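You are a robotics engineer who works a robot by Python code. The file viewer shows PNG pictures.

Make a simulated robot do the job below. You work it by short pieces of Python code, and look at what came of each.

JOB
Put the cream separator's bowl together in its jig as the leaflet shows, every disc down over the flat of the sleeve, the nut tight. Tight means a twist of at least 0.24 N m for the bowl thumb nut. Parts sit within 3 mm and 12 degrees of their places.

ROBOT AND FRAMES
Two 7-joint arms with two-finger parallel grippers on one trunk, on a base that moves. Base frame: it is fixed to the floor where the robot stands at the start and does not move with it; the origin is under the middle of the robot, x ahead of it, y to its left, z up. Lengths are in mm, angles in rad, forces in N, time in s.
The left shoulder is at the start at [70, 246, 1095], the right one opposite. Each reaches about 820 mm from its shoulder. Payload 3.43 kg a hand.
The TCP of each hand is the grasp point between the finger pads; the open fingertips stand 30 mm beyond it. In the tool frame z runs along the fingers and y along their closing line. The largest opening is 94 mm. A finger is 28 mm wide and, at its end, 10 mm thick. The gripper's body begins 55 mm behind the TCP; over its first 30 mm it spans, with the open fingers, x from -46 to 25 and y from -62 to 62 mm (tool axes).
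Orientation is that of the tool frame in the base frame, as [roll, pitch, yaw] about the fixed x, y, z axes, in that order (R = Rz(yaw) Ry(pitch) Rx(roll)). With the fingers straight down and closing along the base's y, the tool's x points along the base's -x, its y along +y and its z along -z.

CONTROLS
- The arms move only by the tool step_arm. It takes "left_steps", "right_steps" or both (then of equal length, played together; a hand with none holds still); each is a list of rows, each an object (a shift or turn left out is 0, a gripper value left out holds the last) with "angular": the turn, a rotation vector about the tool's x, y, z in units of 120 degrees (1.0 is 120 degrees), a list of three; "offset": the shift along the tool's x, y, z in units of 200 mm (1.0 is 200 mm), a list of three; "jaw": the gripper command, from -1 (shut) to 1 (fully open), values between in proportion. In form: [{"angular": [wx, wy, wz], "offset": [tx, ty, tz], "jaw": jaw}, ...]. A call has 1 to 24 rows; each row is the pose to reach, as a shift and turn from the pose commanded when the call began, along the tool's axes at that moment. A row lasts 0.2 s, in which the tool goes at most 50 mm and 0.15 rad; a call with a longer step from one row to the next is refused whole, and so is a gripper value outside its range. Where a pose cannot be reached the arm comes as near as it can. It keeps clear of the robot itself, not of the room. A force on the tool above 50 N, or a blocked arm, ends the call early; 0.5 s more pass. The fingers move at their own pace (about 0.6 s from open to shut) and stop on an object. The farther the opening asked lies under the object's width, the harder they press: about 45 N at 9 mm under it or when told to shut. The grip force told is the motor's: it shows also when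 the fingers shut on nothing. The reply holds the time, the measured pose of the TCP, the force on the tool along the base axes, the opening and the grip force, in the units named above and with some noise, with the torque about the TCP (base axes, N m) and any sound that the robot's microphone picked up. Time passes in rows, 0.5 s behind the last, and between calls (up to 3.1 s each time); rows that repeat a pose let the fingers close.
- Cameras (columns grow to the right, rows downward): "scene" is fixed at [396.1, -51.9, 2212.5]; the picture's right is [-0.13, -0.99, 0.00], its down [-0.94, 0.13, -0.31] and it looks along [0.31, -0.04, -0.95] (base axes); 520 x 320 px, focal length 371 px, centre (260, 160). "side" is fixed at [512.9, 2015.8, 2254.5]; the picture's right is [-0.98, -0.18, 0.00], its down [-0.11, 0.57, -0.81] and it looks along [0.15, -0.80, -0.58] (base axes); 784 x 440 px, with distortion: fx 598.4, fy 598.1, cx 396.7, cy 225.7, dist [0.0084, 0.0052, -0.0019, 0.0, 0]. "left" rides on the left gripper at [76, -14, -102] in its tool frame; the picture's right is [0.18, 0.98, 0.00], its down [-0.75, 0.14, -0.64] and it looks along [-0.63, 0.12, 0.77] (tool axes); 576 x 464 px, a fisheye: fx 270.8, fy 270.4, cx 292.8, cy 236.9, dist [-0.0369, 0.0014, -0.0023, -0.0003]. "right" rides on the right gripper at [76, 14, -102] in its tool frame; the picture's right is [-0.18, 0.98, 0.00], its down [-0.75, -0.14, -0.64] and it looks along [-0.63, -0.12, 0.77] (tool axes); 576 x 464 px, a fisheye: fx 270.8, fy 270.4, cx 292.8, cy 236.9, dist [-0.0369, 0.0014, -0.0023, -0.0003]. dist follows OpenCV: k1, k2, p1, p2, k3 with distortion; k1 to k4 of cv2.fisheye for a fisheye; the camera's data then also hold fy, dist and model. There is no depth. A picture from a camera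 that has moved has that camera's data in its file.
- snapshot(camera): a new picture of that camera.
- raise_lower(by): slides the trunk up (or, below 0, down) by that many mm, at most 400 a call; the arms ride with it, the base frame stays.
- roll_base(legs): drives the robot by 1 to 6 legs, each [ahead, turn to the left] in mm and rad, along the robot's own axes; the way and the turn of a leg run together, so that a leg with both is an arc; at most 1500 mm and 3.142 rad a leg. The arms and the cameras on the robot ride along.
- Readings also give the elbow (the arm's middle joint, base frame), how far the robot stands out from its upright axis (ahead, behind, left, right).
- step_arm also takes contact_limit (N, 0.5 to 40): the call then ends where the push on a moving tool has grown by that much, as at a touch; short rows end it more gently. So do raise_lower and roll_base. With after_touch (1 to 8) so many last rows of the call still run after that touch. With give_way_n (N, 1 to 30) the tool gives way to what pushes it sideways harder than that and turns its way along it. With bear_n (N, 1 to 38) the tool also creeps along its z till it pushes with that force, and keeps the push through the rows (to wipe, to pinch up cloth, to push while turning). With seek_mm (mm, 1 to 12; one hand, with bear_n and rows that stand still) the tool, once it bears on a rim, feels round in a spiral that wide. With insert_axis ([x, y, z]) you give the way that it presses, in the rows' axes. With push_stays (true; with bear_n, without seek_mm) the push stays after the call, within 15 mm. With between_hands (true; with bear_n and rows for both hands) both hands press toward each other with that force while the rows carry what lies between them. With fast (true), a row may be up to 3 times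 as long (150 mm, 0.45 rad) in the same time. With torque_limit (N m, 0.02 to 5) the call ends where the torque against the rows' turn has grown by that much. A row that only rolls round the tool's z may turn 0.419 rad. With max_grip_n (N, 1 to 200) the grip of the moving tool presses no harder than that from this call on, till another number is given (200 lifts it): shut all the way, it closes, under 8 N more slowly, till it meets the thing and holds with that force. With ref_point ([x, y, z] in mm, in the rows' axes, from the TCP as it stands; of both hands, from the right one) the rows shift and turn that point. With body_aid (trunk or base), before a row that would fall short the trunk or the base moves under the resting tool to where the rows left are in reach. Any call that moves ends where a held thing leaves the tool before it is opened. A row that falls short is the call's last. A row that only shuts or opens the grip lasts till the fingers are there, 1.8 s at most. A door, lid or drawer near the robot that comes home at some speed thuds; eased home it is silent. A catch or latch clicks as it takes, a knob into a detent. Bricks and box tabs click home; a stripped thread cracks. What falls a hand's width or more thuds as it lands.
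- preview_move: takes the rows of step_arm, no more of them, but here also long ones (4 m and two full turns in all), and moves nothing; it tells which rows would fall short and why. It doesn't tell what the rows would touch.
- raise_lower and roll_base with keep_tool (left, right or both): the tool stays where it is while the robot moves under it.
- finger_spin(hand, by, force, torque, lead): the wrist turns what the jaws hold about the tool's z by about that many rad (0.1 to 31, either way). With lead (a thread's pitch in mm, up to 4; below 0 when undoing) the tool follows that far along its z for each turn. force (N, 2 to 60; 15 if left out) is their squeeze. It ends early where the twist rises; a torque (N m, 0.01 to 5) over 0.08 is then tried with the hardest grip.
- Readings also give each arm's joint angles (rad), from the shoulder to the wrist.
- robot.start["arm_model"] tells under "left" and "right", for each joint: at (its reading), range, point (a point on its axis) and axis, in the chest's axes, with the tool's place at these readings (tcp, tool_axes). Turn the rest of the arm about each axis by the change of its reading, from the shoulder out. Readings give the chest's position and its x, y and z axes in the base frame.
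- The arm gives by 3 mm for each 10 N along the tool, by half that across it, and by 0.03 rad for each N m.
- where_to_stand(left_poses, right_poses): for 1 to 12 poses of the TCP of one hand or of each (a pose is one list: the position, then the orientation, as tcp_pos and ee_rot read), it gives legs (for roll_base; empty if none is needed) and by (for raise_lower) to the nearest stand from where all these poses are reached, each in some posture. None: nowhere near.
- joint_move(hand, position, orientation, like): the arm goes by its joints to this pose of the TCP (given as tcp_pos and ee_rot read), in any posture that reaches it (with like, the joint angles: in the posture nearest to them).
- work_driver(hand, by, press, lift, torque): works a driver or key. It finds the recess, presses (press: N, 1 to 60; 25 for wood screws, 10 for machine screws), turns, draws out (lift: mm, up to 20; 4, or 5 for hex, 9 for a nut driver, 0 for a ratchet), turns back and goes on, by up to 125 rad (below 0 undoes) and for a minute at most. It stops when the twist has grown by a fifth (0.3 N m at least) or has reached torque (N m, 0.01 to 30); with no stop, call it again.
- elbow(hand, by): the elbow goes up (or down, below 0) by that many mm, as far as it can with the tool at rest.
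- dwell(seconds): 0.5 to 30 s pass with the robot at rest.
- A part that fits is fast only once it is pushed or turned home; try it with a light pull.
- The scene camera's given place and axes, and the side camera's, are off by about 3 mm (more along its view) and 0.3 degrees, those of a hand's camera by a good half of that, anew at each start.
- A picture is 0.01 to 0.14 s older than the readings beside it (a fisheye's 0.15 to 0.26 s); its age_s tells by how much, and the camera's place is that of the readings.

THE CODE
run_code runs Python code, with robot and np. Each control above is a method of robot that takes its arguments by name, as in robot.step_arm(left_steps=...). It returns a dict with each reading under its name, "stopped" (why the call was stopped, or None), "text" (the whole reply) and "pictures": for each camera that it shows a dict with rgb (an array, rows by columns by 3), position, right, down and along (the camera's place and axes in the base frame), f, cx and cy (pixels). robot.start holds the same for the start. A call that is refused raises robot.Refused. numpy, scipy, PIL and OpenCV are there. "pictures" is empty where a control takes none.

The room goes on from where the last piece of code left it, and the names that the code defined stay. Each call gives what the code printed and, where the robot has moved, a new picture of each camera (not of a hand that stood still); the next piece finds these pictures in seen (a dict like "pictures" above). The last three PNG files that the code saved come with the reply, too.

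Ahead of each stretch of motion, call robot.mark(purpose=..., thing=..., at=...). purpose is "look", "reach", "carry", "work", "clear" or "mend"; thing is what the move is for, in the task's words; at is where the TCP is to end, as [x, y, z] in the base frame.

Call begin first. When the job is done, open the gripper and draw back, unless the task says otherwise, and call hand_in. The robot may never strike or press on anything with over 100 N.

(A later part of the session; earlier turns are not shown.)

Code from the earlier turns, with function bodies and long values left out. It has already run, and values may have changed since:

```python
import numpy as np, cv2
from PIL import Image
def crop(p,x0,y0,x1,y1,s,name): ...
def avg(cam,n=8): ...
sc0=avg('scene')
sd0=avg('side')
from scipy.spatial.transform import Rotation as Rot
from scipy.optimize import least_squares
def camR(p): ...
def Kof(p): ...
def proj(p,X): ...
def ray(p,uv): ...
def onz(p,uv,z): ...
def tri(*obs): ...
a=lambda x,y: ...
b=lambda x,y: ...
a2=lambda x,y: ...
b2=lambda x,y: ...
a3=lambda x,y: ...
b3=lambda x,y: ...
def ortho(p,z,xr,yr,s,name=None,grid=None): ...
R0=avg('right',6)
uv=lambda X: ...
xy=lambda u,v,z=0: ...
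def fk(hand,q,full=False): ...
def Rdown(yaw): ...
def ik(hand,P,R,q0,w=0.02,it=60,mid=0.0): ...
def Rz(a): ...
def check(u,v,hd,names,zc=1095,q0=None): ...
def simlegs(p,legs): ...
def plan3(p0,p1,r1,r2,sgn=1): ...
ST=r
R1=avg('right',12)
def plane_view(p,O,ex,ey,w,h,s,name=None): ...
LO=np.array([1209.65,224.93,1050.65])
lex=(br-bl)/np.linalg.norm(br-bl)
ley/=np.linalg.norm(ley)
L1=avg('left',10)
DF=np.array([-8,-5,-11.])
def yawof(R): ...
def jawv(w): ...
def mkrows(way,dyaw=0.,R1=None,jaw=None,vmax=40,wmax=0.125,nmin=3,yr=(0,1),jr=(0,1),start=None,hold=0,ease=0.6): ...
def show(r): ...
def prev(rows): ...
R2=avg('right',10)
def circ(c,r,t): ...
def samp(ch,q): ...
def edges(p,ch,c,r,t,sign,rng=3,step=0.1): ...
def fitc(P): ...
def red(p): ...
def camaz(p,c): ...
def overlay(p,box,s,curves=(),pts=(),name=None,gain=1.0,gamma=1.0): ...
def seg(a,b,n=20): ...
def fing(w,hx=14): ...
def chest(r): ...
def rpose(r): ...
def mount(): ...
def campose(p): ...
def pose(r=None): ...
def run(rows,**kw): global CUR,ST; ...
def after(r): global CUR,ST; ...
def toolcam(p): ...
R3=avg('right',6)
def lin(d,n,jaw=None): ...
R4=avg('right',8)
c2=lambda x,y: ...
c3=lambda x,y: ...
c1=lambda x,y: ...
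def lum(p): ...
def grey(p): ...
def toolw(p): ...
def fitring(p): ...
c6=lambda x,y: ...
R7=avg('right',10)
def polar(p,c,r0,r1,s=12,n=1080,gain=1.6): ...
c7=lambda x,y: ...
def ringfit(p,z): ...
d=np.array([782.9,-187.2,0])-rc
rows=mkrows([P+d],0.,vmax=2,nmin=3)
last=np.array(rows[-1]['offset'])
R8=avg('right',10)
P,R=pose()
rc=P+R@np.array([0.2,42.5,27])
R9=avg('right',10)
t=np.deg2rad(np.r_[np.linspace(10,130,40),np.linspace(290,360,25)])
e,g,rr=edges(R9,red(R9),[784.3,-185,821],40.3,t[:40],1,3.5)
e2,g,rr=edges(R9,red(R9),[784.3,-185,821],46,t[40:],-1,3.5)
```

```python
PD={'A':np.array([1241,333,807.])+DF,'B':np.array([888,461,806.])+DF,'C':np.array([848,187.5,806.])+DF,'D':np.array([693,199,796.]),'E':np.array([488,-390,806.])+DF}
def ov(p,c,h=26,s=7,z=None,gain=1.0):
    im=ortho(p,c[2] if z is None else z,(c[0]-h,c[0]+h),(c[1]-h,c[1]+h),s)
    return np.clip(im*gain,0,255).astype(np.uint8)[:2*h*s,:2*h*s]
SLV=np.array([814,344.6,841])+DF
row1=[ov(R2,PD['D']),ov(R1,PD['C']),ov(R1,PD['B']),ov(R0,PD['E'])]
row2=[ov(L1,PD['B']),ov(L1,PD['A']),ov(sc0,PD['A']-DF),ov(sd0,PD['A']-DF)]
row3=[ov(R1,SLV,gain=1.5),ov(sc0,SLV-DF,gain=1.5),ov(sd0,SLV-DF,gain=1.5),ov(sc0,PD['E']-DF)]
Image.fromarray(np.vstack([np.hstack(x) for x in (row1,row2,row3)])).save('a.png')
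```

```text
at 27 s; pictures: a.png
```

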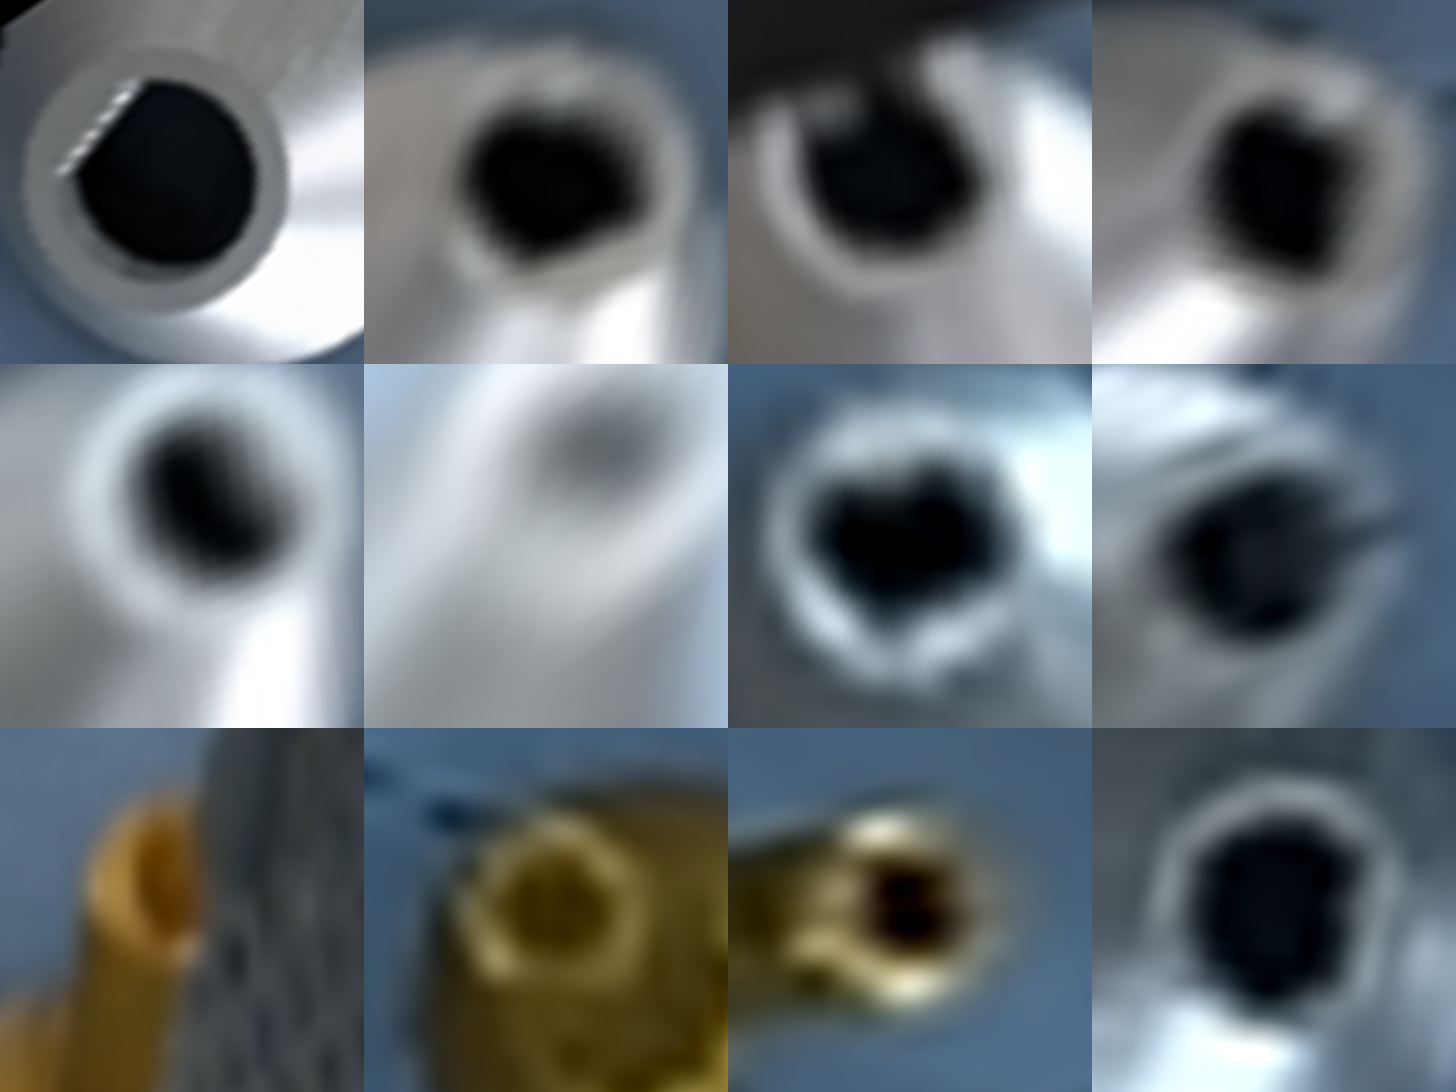

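```python
SLV=np.array([806.,339.5,832.])
robot.mark(purpose='reach',thing='brass sleeve',at=[806,340,843])
P=pose()[0]
rows=mkrows([P+[-1,4,35],[748,-90,930],[785,220,940],SLV+[0,0,76]],np.deg2rad(-95)-yawof(pose()[1]),jaw=52,jr=(0.25,0.8),vmax=38)
r=run(rows); R10=avg('right',10)
crop(R10,220,60,380,230,8,'a.png')
Image.fromarray(ov(R10,SLV,h=20,s=20,gain=1.3)).save('b.png')
```

```text
t 31.4 stopped None | pos [806.4, 341.5, 906.2] rot [3.139, 0.009, 1.48] yaw -95.2 F [0.1, 0.3, 0.2] T [-0.02, 0.01, 0.01] w 51.0 g 0.1 
   q [1.468, 0.829, 1.696, 1.737, 0.841, 2.007, -0.866] elbow [681.3, 28.8, 1081.7] chest [253.2, 333.5, 1097.2]
   >> right joints allow a turn about the tool's z of: [4.538, -2.269]
   cam-pose [807.33 339.64 905.99] yaw -95.2 tilt [-0.22 -6.4 ]
at 31 s; pictures: scene, right, side, a.png, b.png
```

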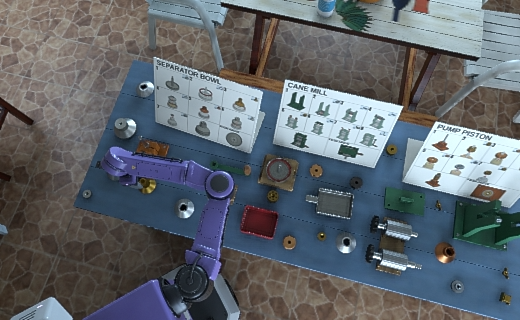

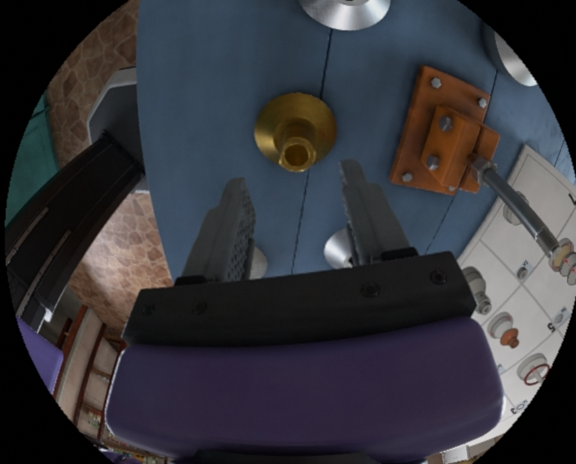

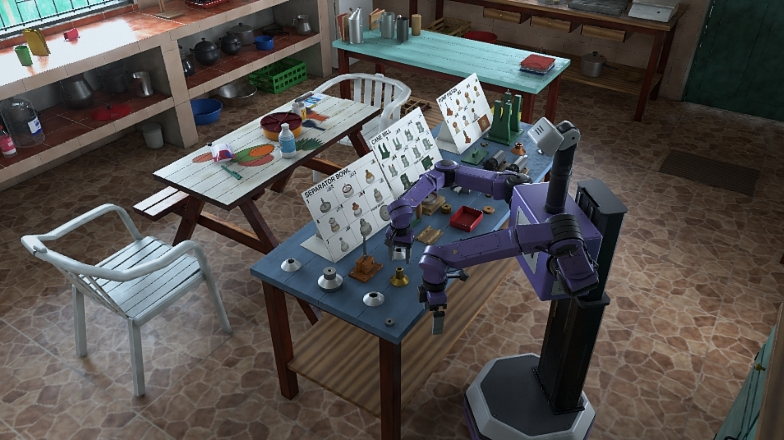

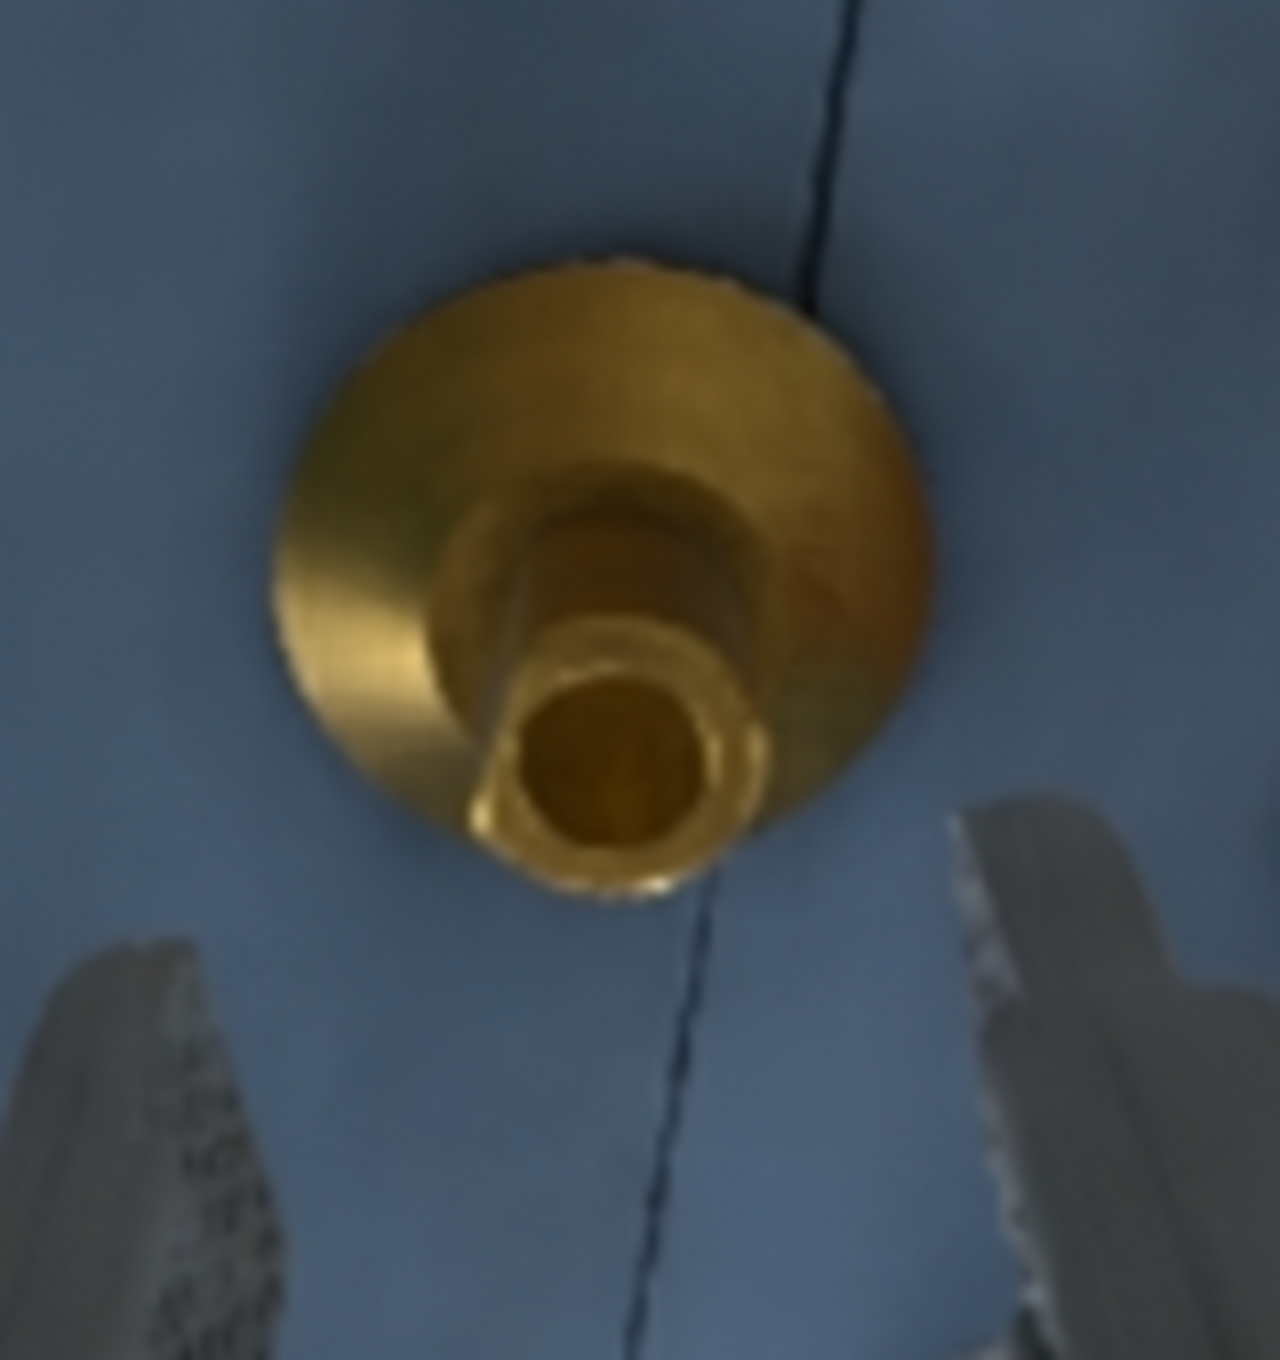

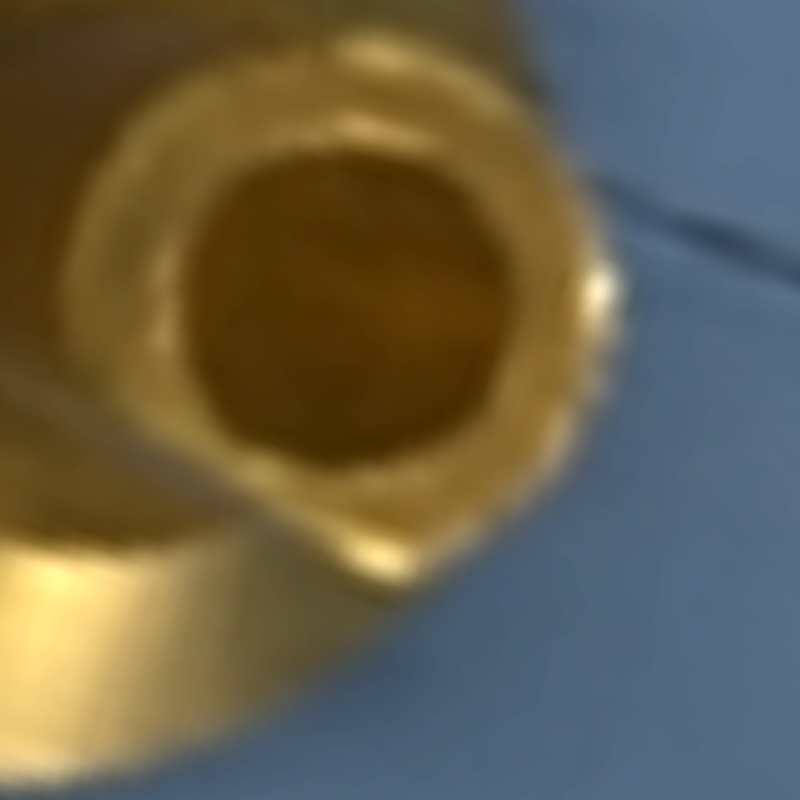

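```python
R10=avg('right',30)
plane_view(R10,LO+DF-20*lex-20*ley,lex,ley,330,320,4,'a.png')
plane_view(R10,LO+DF+95*lex+95*ley,lex,ley,80,130,10,'b.png')
def yel(p): im=p['rgb'].astype(float); return (im[...,0]-im[...,2])/(im.sum(2)+30)*255
t=camaz(R10,SLV)+np.linspace(-2.3,2.3,80)
eb,g,rr=edges(R10,yel(R10),[808,341,777],36,t,-1,5)
t=np.linspace(0,2*np.pi,50); et,g,rr=edges(R10,lum(R10),[810.5,342,832],8.2,t,1,2)
for z in (774,776,778,780): print(z,fitc(onz(R10,eb,z)))
for z in (828,830,832,834,836,838): print(z,fitc(onz(R10,et,z)))
t=camaz(R1,SLV)+np.linspace(-2.0,0.3,40)
eb1,g,rr=edges(R1,yel(R1),[807,341,777],36,t,-1,5)
for z in (774,776,778,780): print(z,fitc(onz(R1,eb1,z)))
```

```text
774 (array([810.27, 341.37,  37.02]), np.float64(0.4932498033974717))
776 (array([810.43, 342.  ,  36.7 ]), np.float64(0.4884726245704627))
778 (array([810.58, 342.64,  36.38]), np.float64(0.4836991373540833))
780 (array([810.73, 343.27,  36.07]), np.float64(0.47892898620805724))
828 (array([810.24, 340.58,   8.55]), np.float64(0.13277090203434305))
830 (array([810.44, 341.41,   8.46]), np.float64(0.13121655432379153))
832 (array([810.64, 342.24,   8.36]), np.float64(0.12966377402038276))
834 (array([810.83, 343.07,   8.27]), np.float64(0.12811256569557372))
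836 (array([811.03, 343.9 ,   8.17]), np.float64(0.1265629338021892))
838 (array([811.23, 344.73,   8.08]), np.float64(0.12501488265089788))
774 (array([811.53, 337.71,  38.41]), np.float64(0.21108315991011395))
776 (array([809.93, 338.06,  38.2 ]), np.float64(0.21023290881880285))
778 (array([808.33, 338.41,  37.98]), np.float64(0.20938156755458337))
780 (array([806.73, 338.75,  37.77]), np.float64(0.20852948860709475))
at 31 s; pictures: a.png, b.png
```

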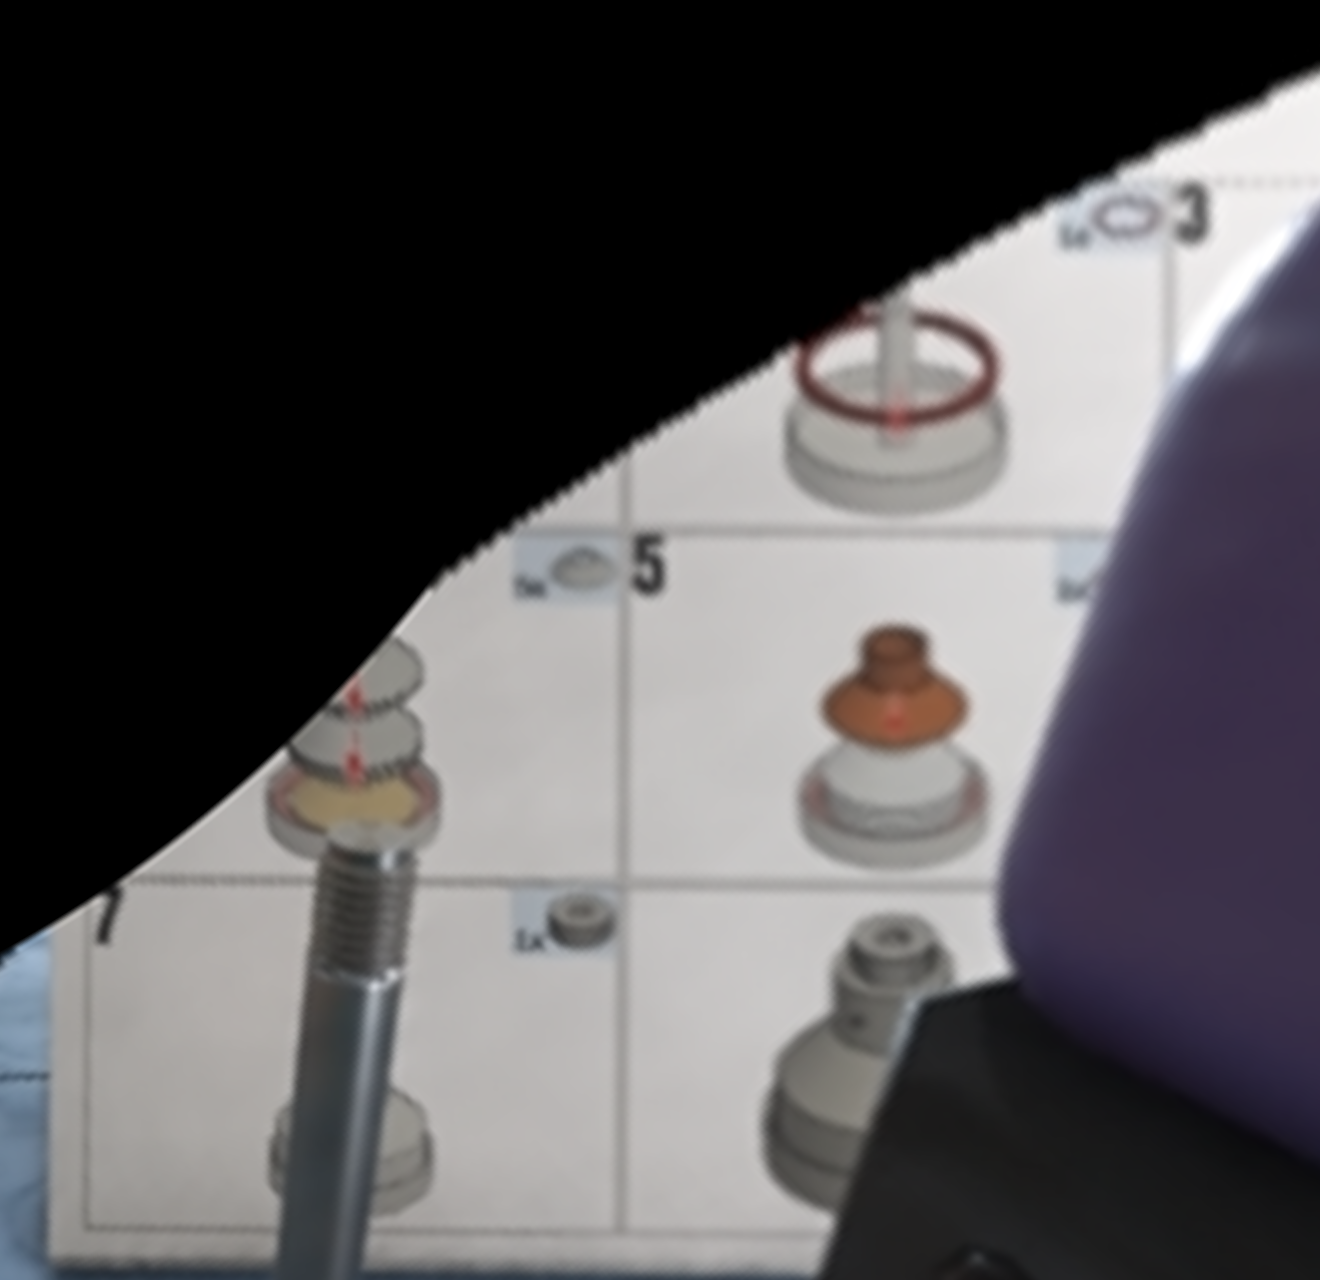

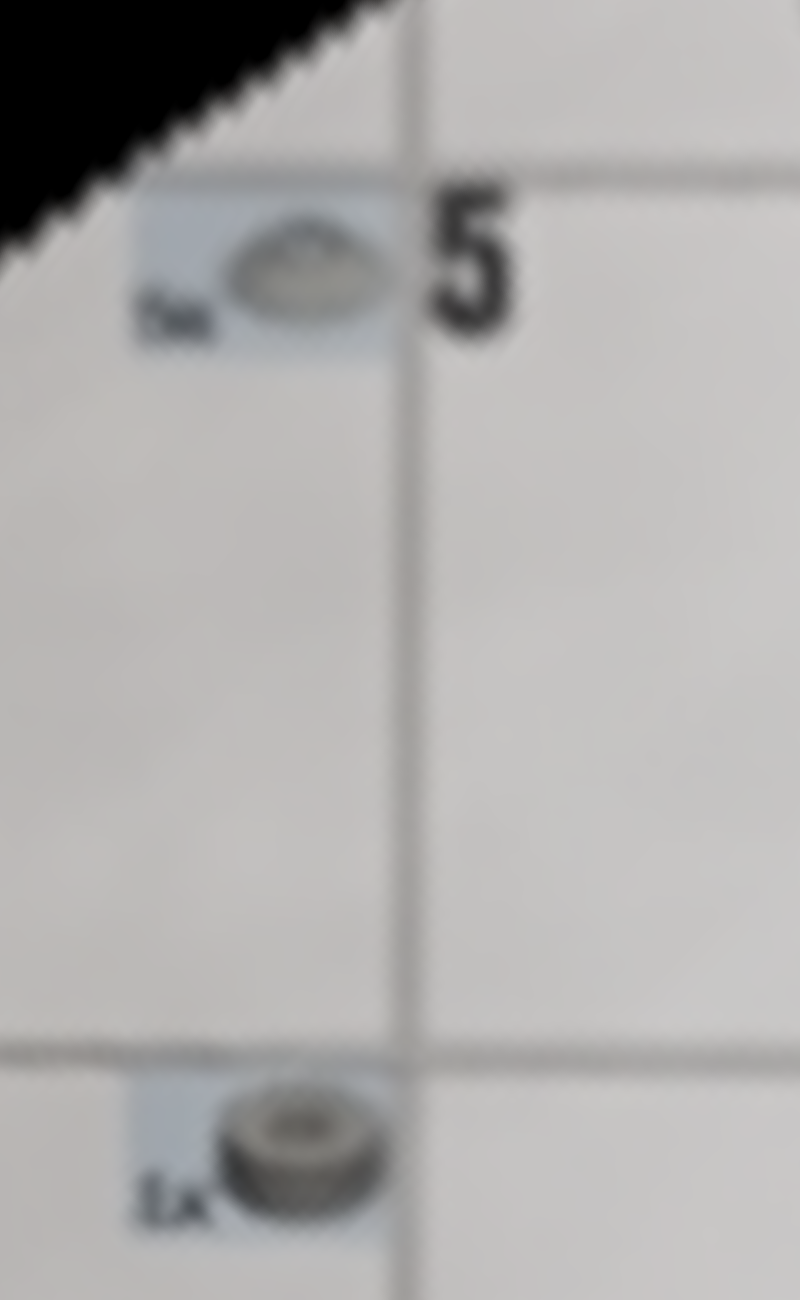

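```python
SLV=np.array([810.6,342.5,833.])-pose()[1][:,1]*0.8; SLV[2]=833
P=pose()[0]
rows=mkrows([SLV+[0,0,40],SLV+[0,0,3]],np.deg2rad(-48)-yawof(pose()[1]),jaw=44,vmax=16,yr=(0,0.75))
r=run(rows); R11=avg('right',4)
def fit_tool(p,ch,c,r,t,sign,rng=2.5,zs=None):
    q=toolw(p); e,g,_=edges(q,ch,c,r,t,sign,rng); e=e[g>0.35*np.median(g)]
    for z in (zs or [c[2]]): print('  z',z,fitc(onz(q,e,z)))
    return e
fit_tool(R11,lum(R11),[0,1,-3],8.3,np.linspace(0,6.28,50),1,3.5)
crop(R11,220,100,380,280,7,'a.png')
```

```text
t 34.1 stopped None | pos [809.2, 341.9, 836.2] rot [3.139, 0.001, 2.307] yaw -47.8 F [0.1, 0.4, -0.5] T [-0.03, -0.01, -0.03] w 44.2 g 0.1 
   q [1.407, 0.82, 1.578, 1.703, 0.894, 1.773, -1.59] elbow [679.2, 30.5, 1062.4] chest [254.2, 334.6, 1099.7]
   >> right joints allow a turn about the tool's z of: [5.411, -1.396]
   cam-pose [809.3  342.14 836.36] yaw -47.8 tilt [0.95 4.29]
  z -3 (array([ 0.19, -0.98,  8.44]), np.float64(0.06907800517781482))
at 34 s; pictures: scene, right, side, a.png
```

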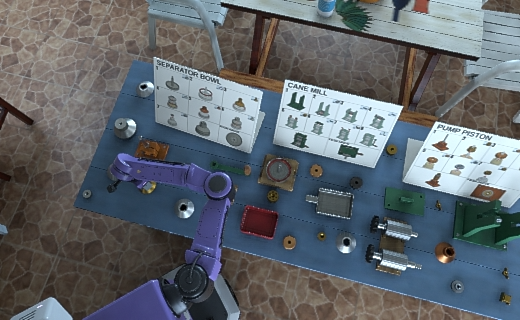

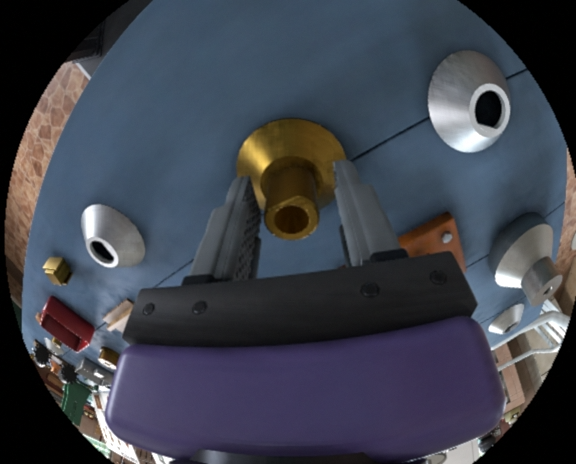

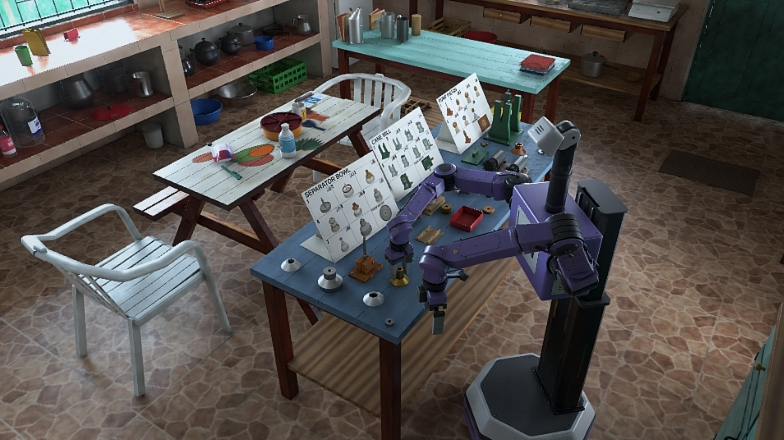

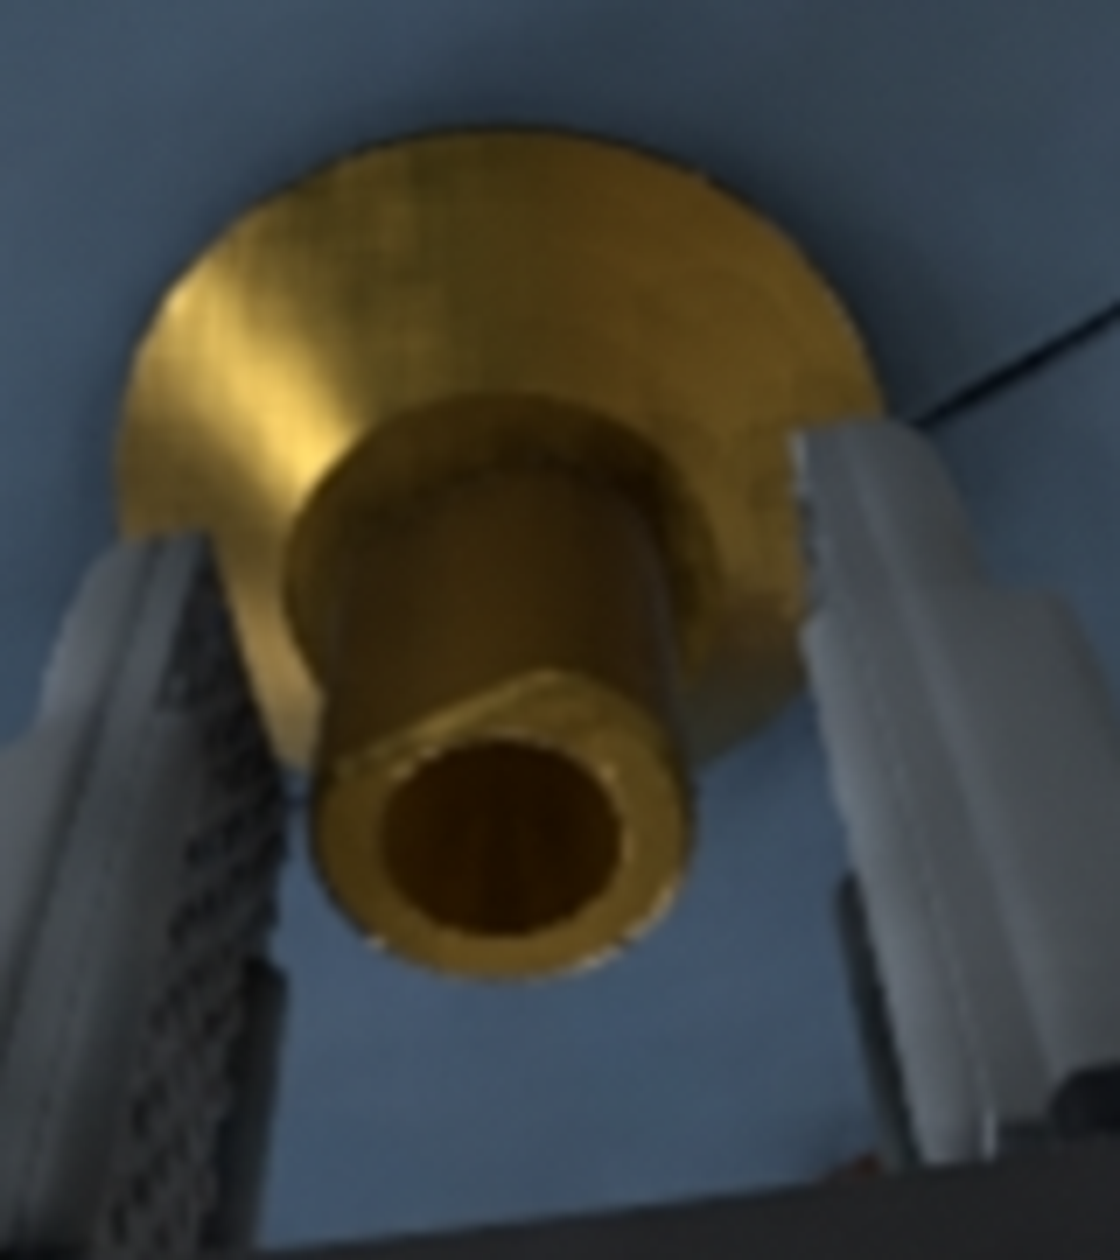

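```python
r=run([{'offset':[0,-1.5/200,0]},{'offset':[0,-1.5/200,0],'jaw':-1.0},{'offset':[0,-1.5/200,0],'jaw':-1.0}],max_grip_n=35)
R12=avg('right',4); fit_tool(R12,lum(R12),[0,1,-3],8.3,np.linspace(0,6.28,50),1,3)
J=np.array([784.5,-186.3,0.])
if 22<ST['right_width']<30 and ST['right_grasp_force']>10:
    robot.mark(purpose='carry',thing='brass sleeve',at=[784.5,-186.3,880])
    P=pose()[0]
    rows=mkrows([P+[0,-4,40],[800,200,965],[788,-90,995],J+[0,0,982]],np.deg2rad(-135)-yawof(pose()[1]),vmax=38,yr=(0.08,0.95))
    r=run(rows); R13=avg('right',10)
    crop(R13,220,50,380,250,7,'a.png')
    fit_tool(R13,lum(R13),[0,1,-3],8.3,np.linspace(0,6.28,50),1,3)
```

```text
t 35.4 stopped None | pos [809.4, 341.0, 836.4] rot [3.14, 0.001, 2.307] yaw -47.8 F [1.0, 0.2, 0.5] T [-0.01, 0.05, 0.01] w 26.8 g 32.7 
   q [1.407, 0.822, 1.576, 1.707, 0.894, 1.773, -1.59] elbow [680.3, 31.2, 1062.5] chest [254.3, 334.6, 1099.7]
   >> right joints allow a turn about the tool's z of: [5.411, -1.396]
   cam-pose [807.79 341.26 834.73] yaw -47.8 tilt [-0.21  2.48]
  z -3 (array([1.42, 1.  , 8.6 ]), np.float64(0.09850793322126883))
t 40.0 stopped None | pos [785.0, -186.9, 984.3] rot [-3.138, -0.003, 0.787] yaw -134.9 F [0.4, -0.3, -1.5] T [-0.01, 0.01, 0.01] w 26.8 g 32.7 
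   q [1.728, 1.874, 1.677, 1.499, 0.667, 2.3, -1.634] elbow [461.3, -156.1, 1091.8] chest [253.6, 333.0, 1098.2]
   >> right joints allow a turn about the tool's z of: [5.061, -1.396]
   cam-pose [ 785.45 -188.32  985.42] yaw -134.8 tilt [2.08 5.64]
  z -3 (array([1.46, 0.95, 8.51]), np.float64(0.08148585750555526))
at 40 s; pictures: scene, right, side, a.png
```

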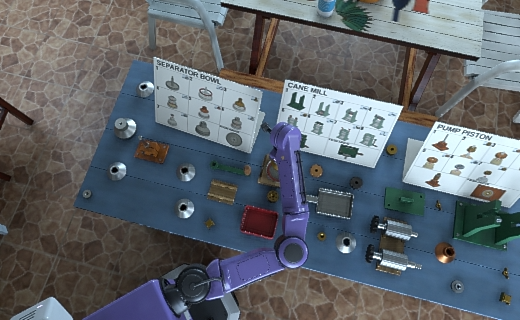

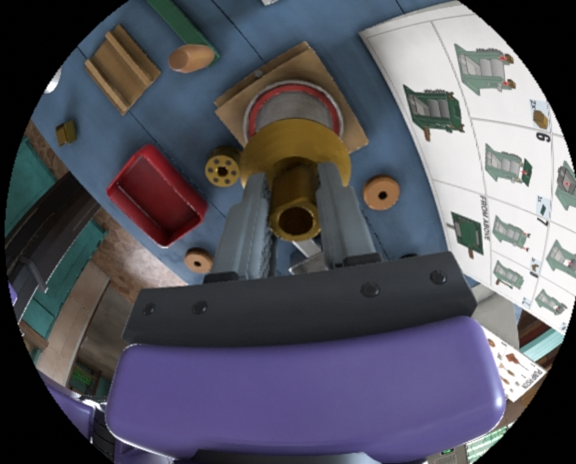

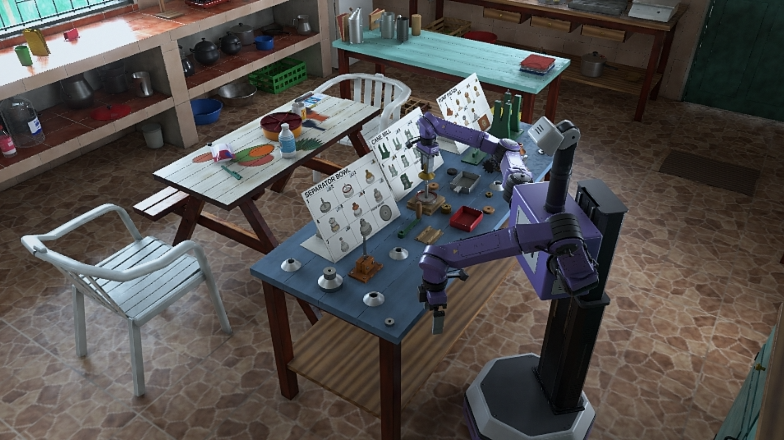

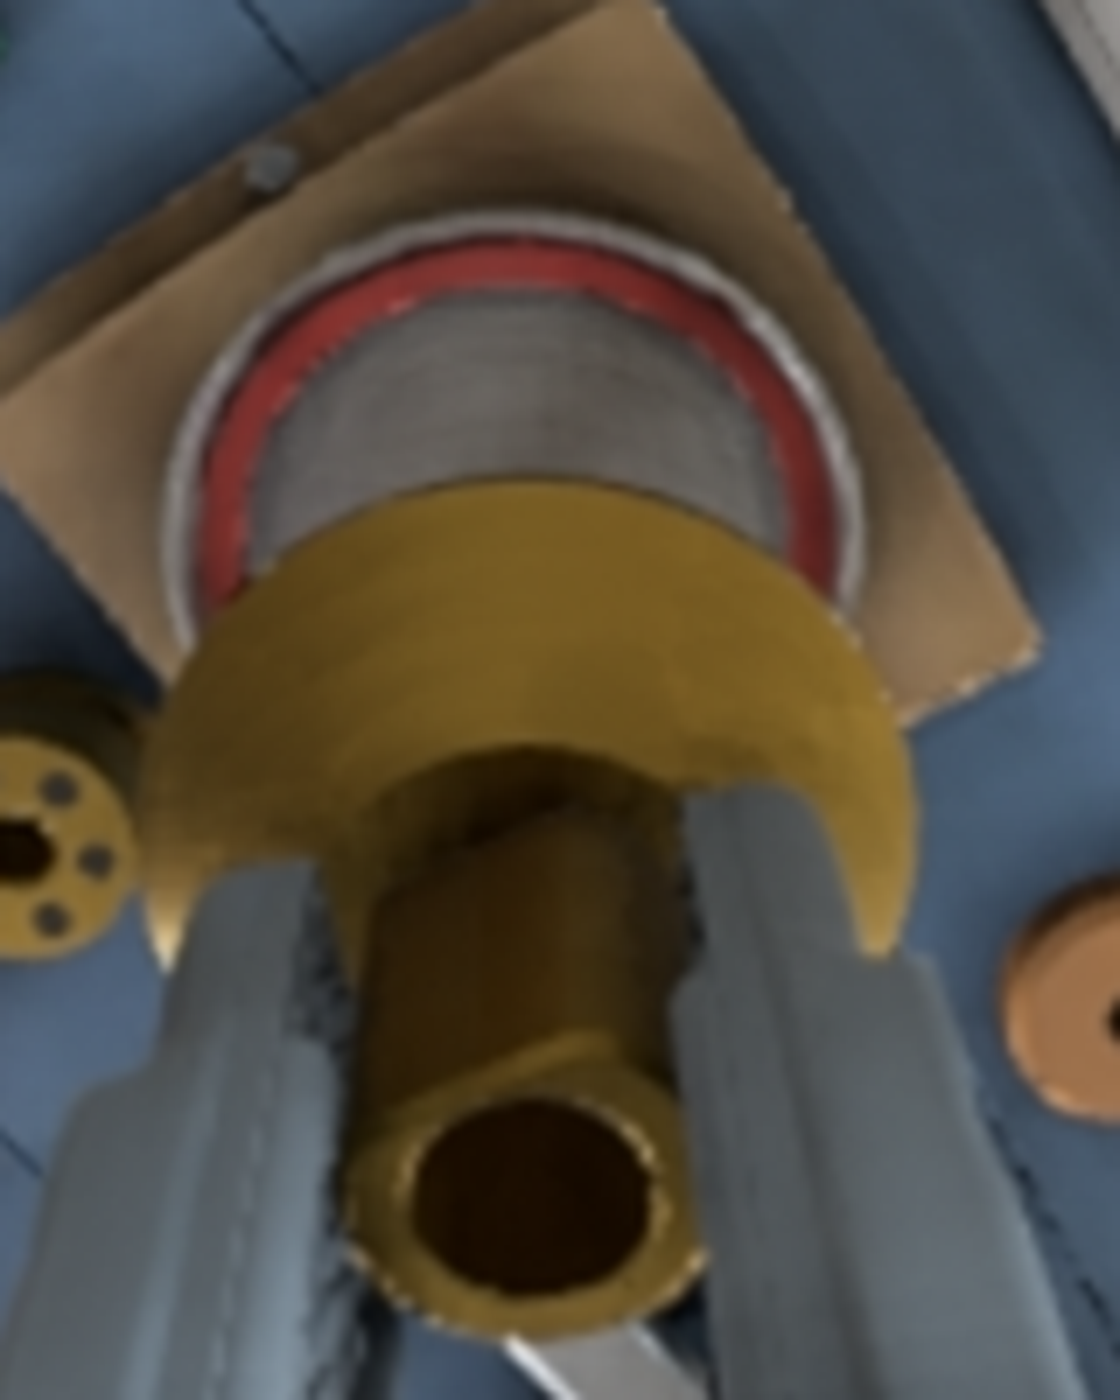

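```python
def blue(p): return p['rgb'][...,2].astype(float)
def fitr(P,r0):
    s=least_squares(lambda z:np.hypot(P[:,0]-z[0],P[:,1]-z[1])-r0,[P[:,0].mean()*0+fitc(P)[0][0],fitc(P)[0][1]],loss='soft_l1',f_scale=0.2); return s.x
def jigfit(p,span=1.5,c0=None,z=827.3,verbose=True,t=None):
    c=np.array([*(J[:2] if c0 is None else c0[:2]),z])
    for it in range(3):
        tt=camaz(p,c)+(np.linspace(-span,span,70) if t is None else t)
        e,g,rr=edges(p,blue(p),c,50,tt,-1,3.5 if it==0 else 1.5); k=g>0.3*np.median(g)
        P=onz(p,e[k],z); f=fitc(P); c[:2]=fitr(P,50.0)
    if verbose: print('jig free',f,'fixed r',c)
    return c
def ringin(p,c,span=1.4):
    tt=camaz(p,c)+np.linspace(-span,span,60); e,g,rr=edges(p,red(p),[c[0],c[1],825],40.2,tt,1,2.5); P=onz(p,e,825); print('ring inner',fitc(P),fitr(P,40.2))
jc=jigfit(R13,1.6); ringin(R13,jc)
P,R=pose()
tt=np.pi+np.linspace(-1.75,1.75,80)
for pp in (R12,R13): fit_tool(pp,yel(pp),[1,1,-57],36.5,tt,-1,3,zs=[-55,-57,-59])
print(P+R@np.array([-1.4,1,3]),P+R@np.array([-1.4,1,57]))
overlay(R13,(220,50,380,250),7,[circ(jc,50,np.linspace(0,6.3,100)),circ(P+R@np.array([-1.4,1,57]),36.5,np.linspace(0,6.3,100))],name='a.png')
```

```text
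jig free (array([ 784.86, -188.38,   49.84]), np.float64(0.0940429511619314)) fixed r [ 784.7  -188.49  827.3 ]
ring inner (array([ 785.07, -189.07,   39.14]), np.float64(0.16895826297518113)) [ 784.05 -189.86]
  z -55 (array([ 0.37,  1.43, 36.73]), np.float64(0.10758198392390028))
  z -57 (array([ 1.35,  1.27, 37.2 ]), np.float64(0.10884231160308389))
  z -59 (array([ 2.32,  1.11, 37.67]), np.float64(0.11010210701913792))
  z -55 (array([ 0.45,  1.  , 36.73]), np.float64(0.2515444846519408))
  z -57 (array([ 1.42,  0.83, 37.2 ]), np.float64(0.25418823327107987))
  z -59 (array([ 2.4 ,  0.67, 37.67]), np.float64(0.2568285194477511))
[ 785.18 -190.    982.41] [ 785.29 -189.7   928.41]
at 40 s; pictures: a.png
```

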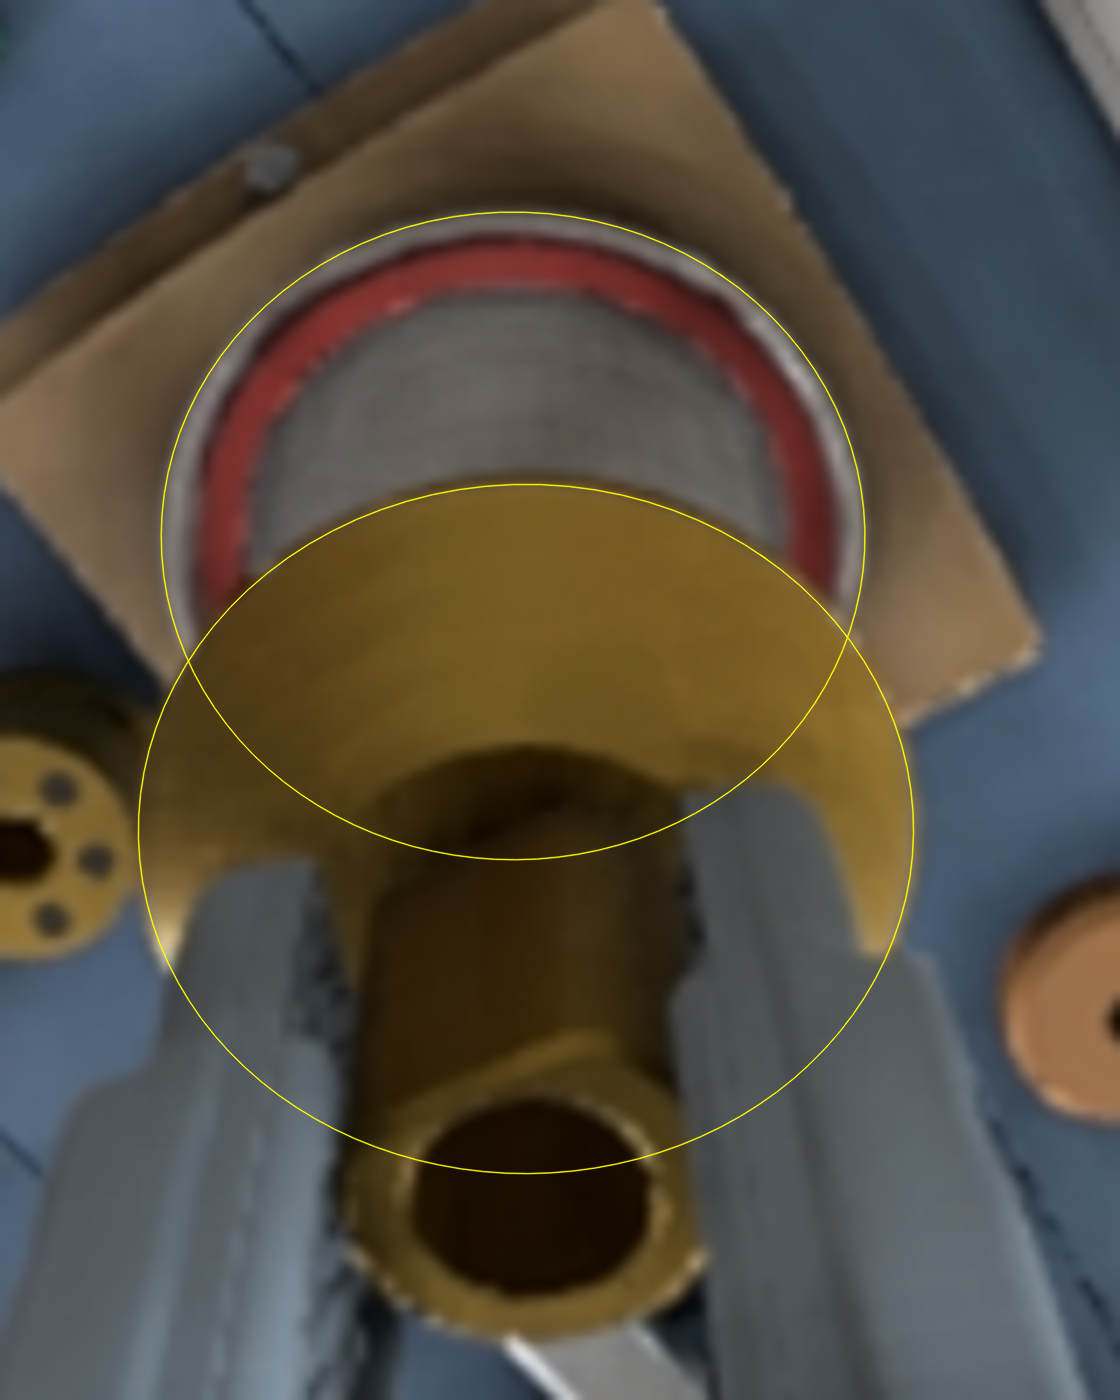

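```python
def rows_to(poses,jaw=None):
    P0,R0=pose(); rows=[]
    for P,R in poses:
        row={'offset':[float(x) for x in R0.T@(np.array(P,float)-P0)/200],'angular':[float(x) for x in Rot.from_matrix(R0.T@R).as_rotvec()/np.deg2rad(120)]}
        if jaw is not None: row['jaw']=jawv(jaw)
        rows.append(row)
    return rows
P,R=pose(); R1_=Rdown(yawof(R))
T=np.array([jc[0],jc[1],0])-R1_@np.array([-1.3,1,0])
zs=list(np.linspace(978,886,14))+list(np.linspace(883.5,873,9))
r=run(rows_to([(T+[0,0,z],R1_) for z in zs]),contact_limit=8)
R14=avg('right',10); crop(R14,200,60,400,290,6,'a.png')
jc=jigfit(R14,1.3); fit_tool(R14,yel(R14),[1,1,-57],37,tt,-1,3,zs=[-56.5])
```

```text
t 42.6 stopped stopped in row 8 (right hand): the force on the tool changed by as much as was asked; the commanded pose now lies on the row's line, as far along as the tool got | pos [785.3, -185.8, 942.7] rot [3.137, 0.001, 0.79] yaw -134.7 F [1.3, 0.5, -0.3] T [0.0, 0.0, -0.05] w 26.8 g 32.2 
   q [1.791, 1.906, 1.527, 1.538, 0.744, 2.15, -1.529] elbow [451.6, -155.4, 1081.6] chest [253.3, 333.2, 1098.1]
   >> right joints allow a turn about the tool's z of: [5.061, -1.571]
   >> stopped in row 8 (right hand): the force on the tool changed by as much as was asked; the commanded pose now lies on the row's line, as far along as the tool got
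   cam-pose [ 782.53 -186.11  944.22] yaw -134.9 tilt [ 0.13 -2.83]
jig free (array([ 783.32, -185.7 ,   49.61]), np.float64(0.08090234919309935)) fixed r [ 782.95 -185.99  827.3 ]
  z -56.5 (array([ 0.98,  1.21, 36.91]), np.float64(0.2996329061774077))
at 43 s; pictures: scene, right, side, a.png
```

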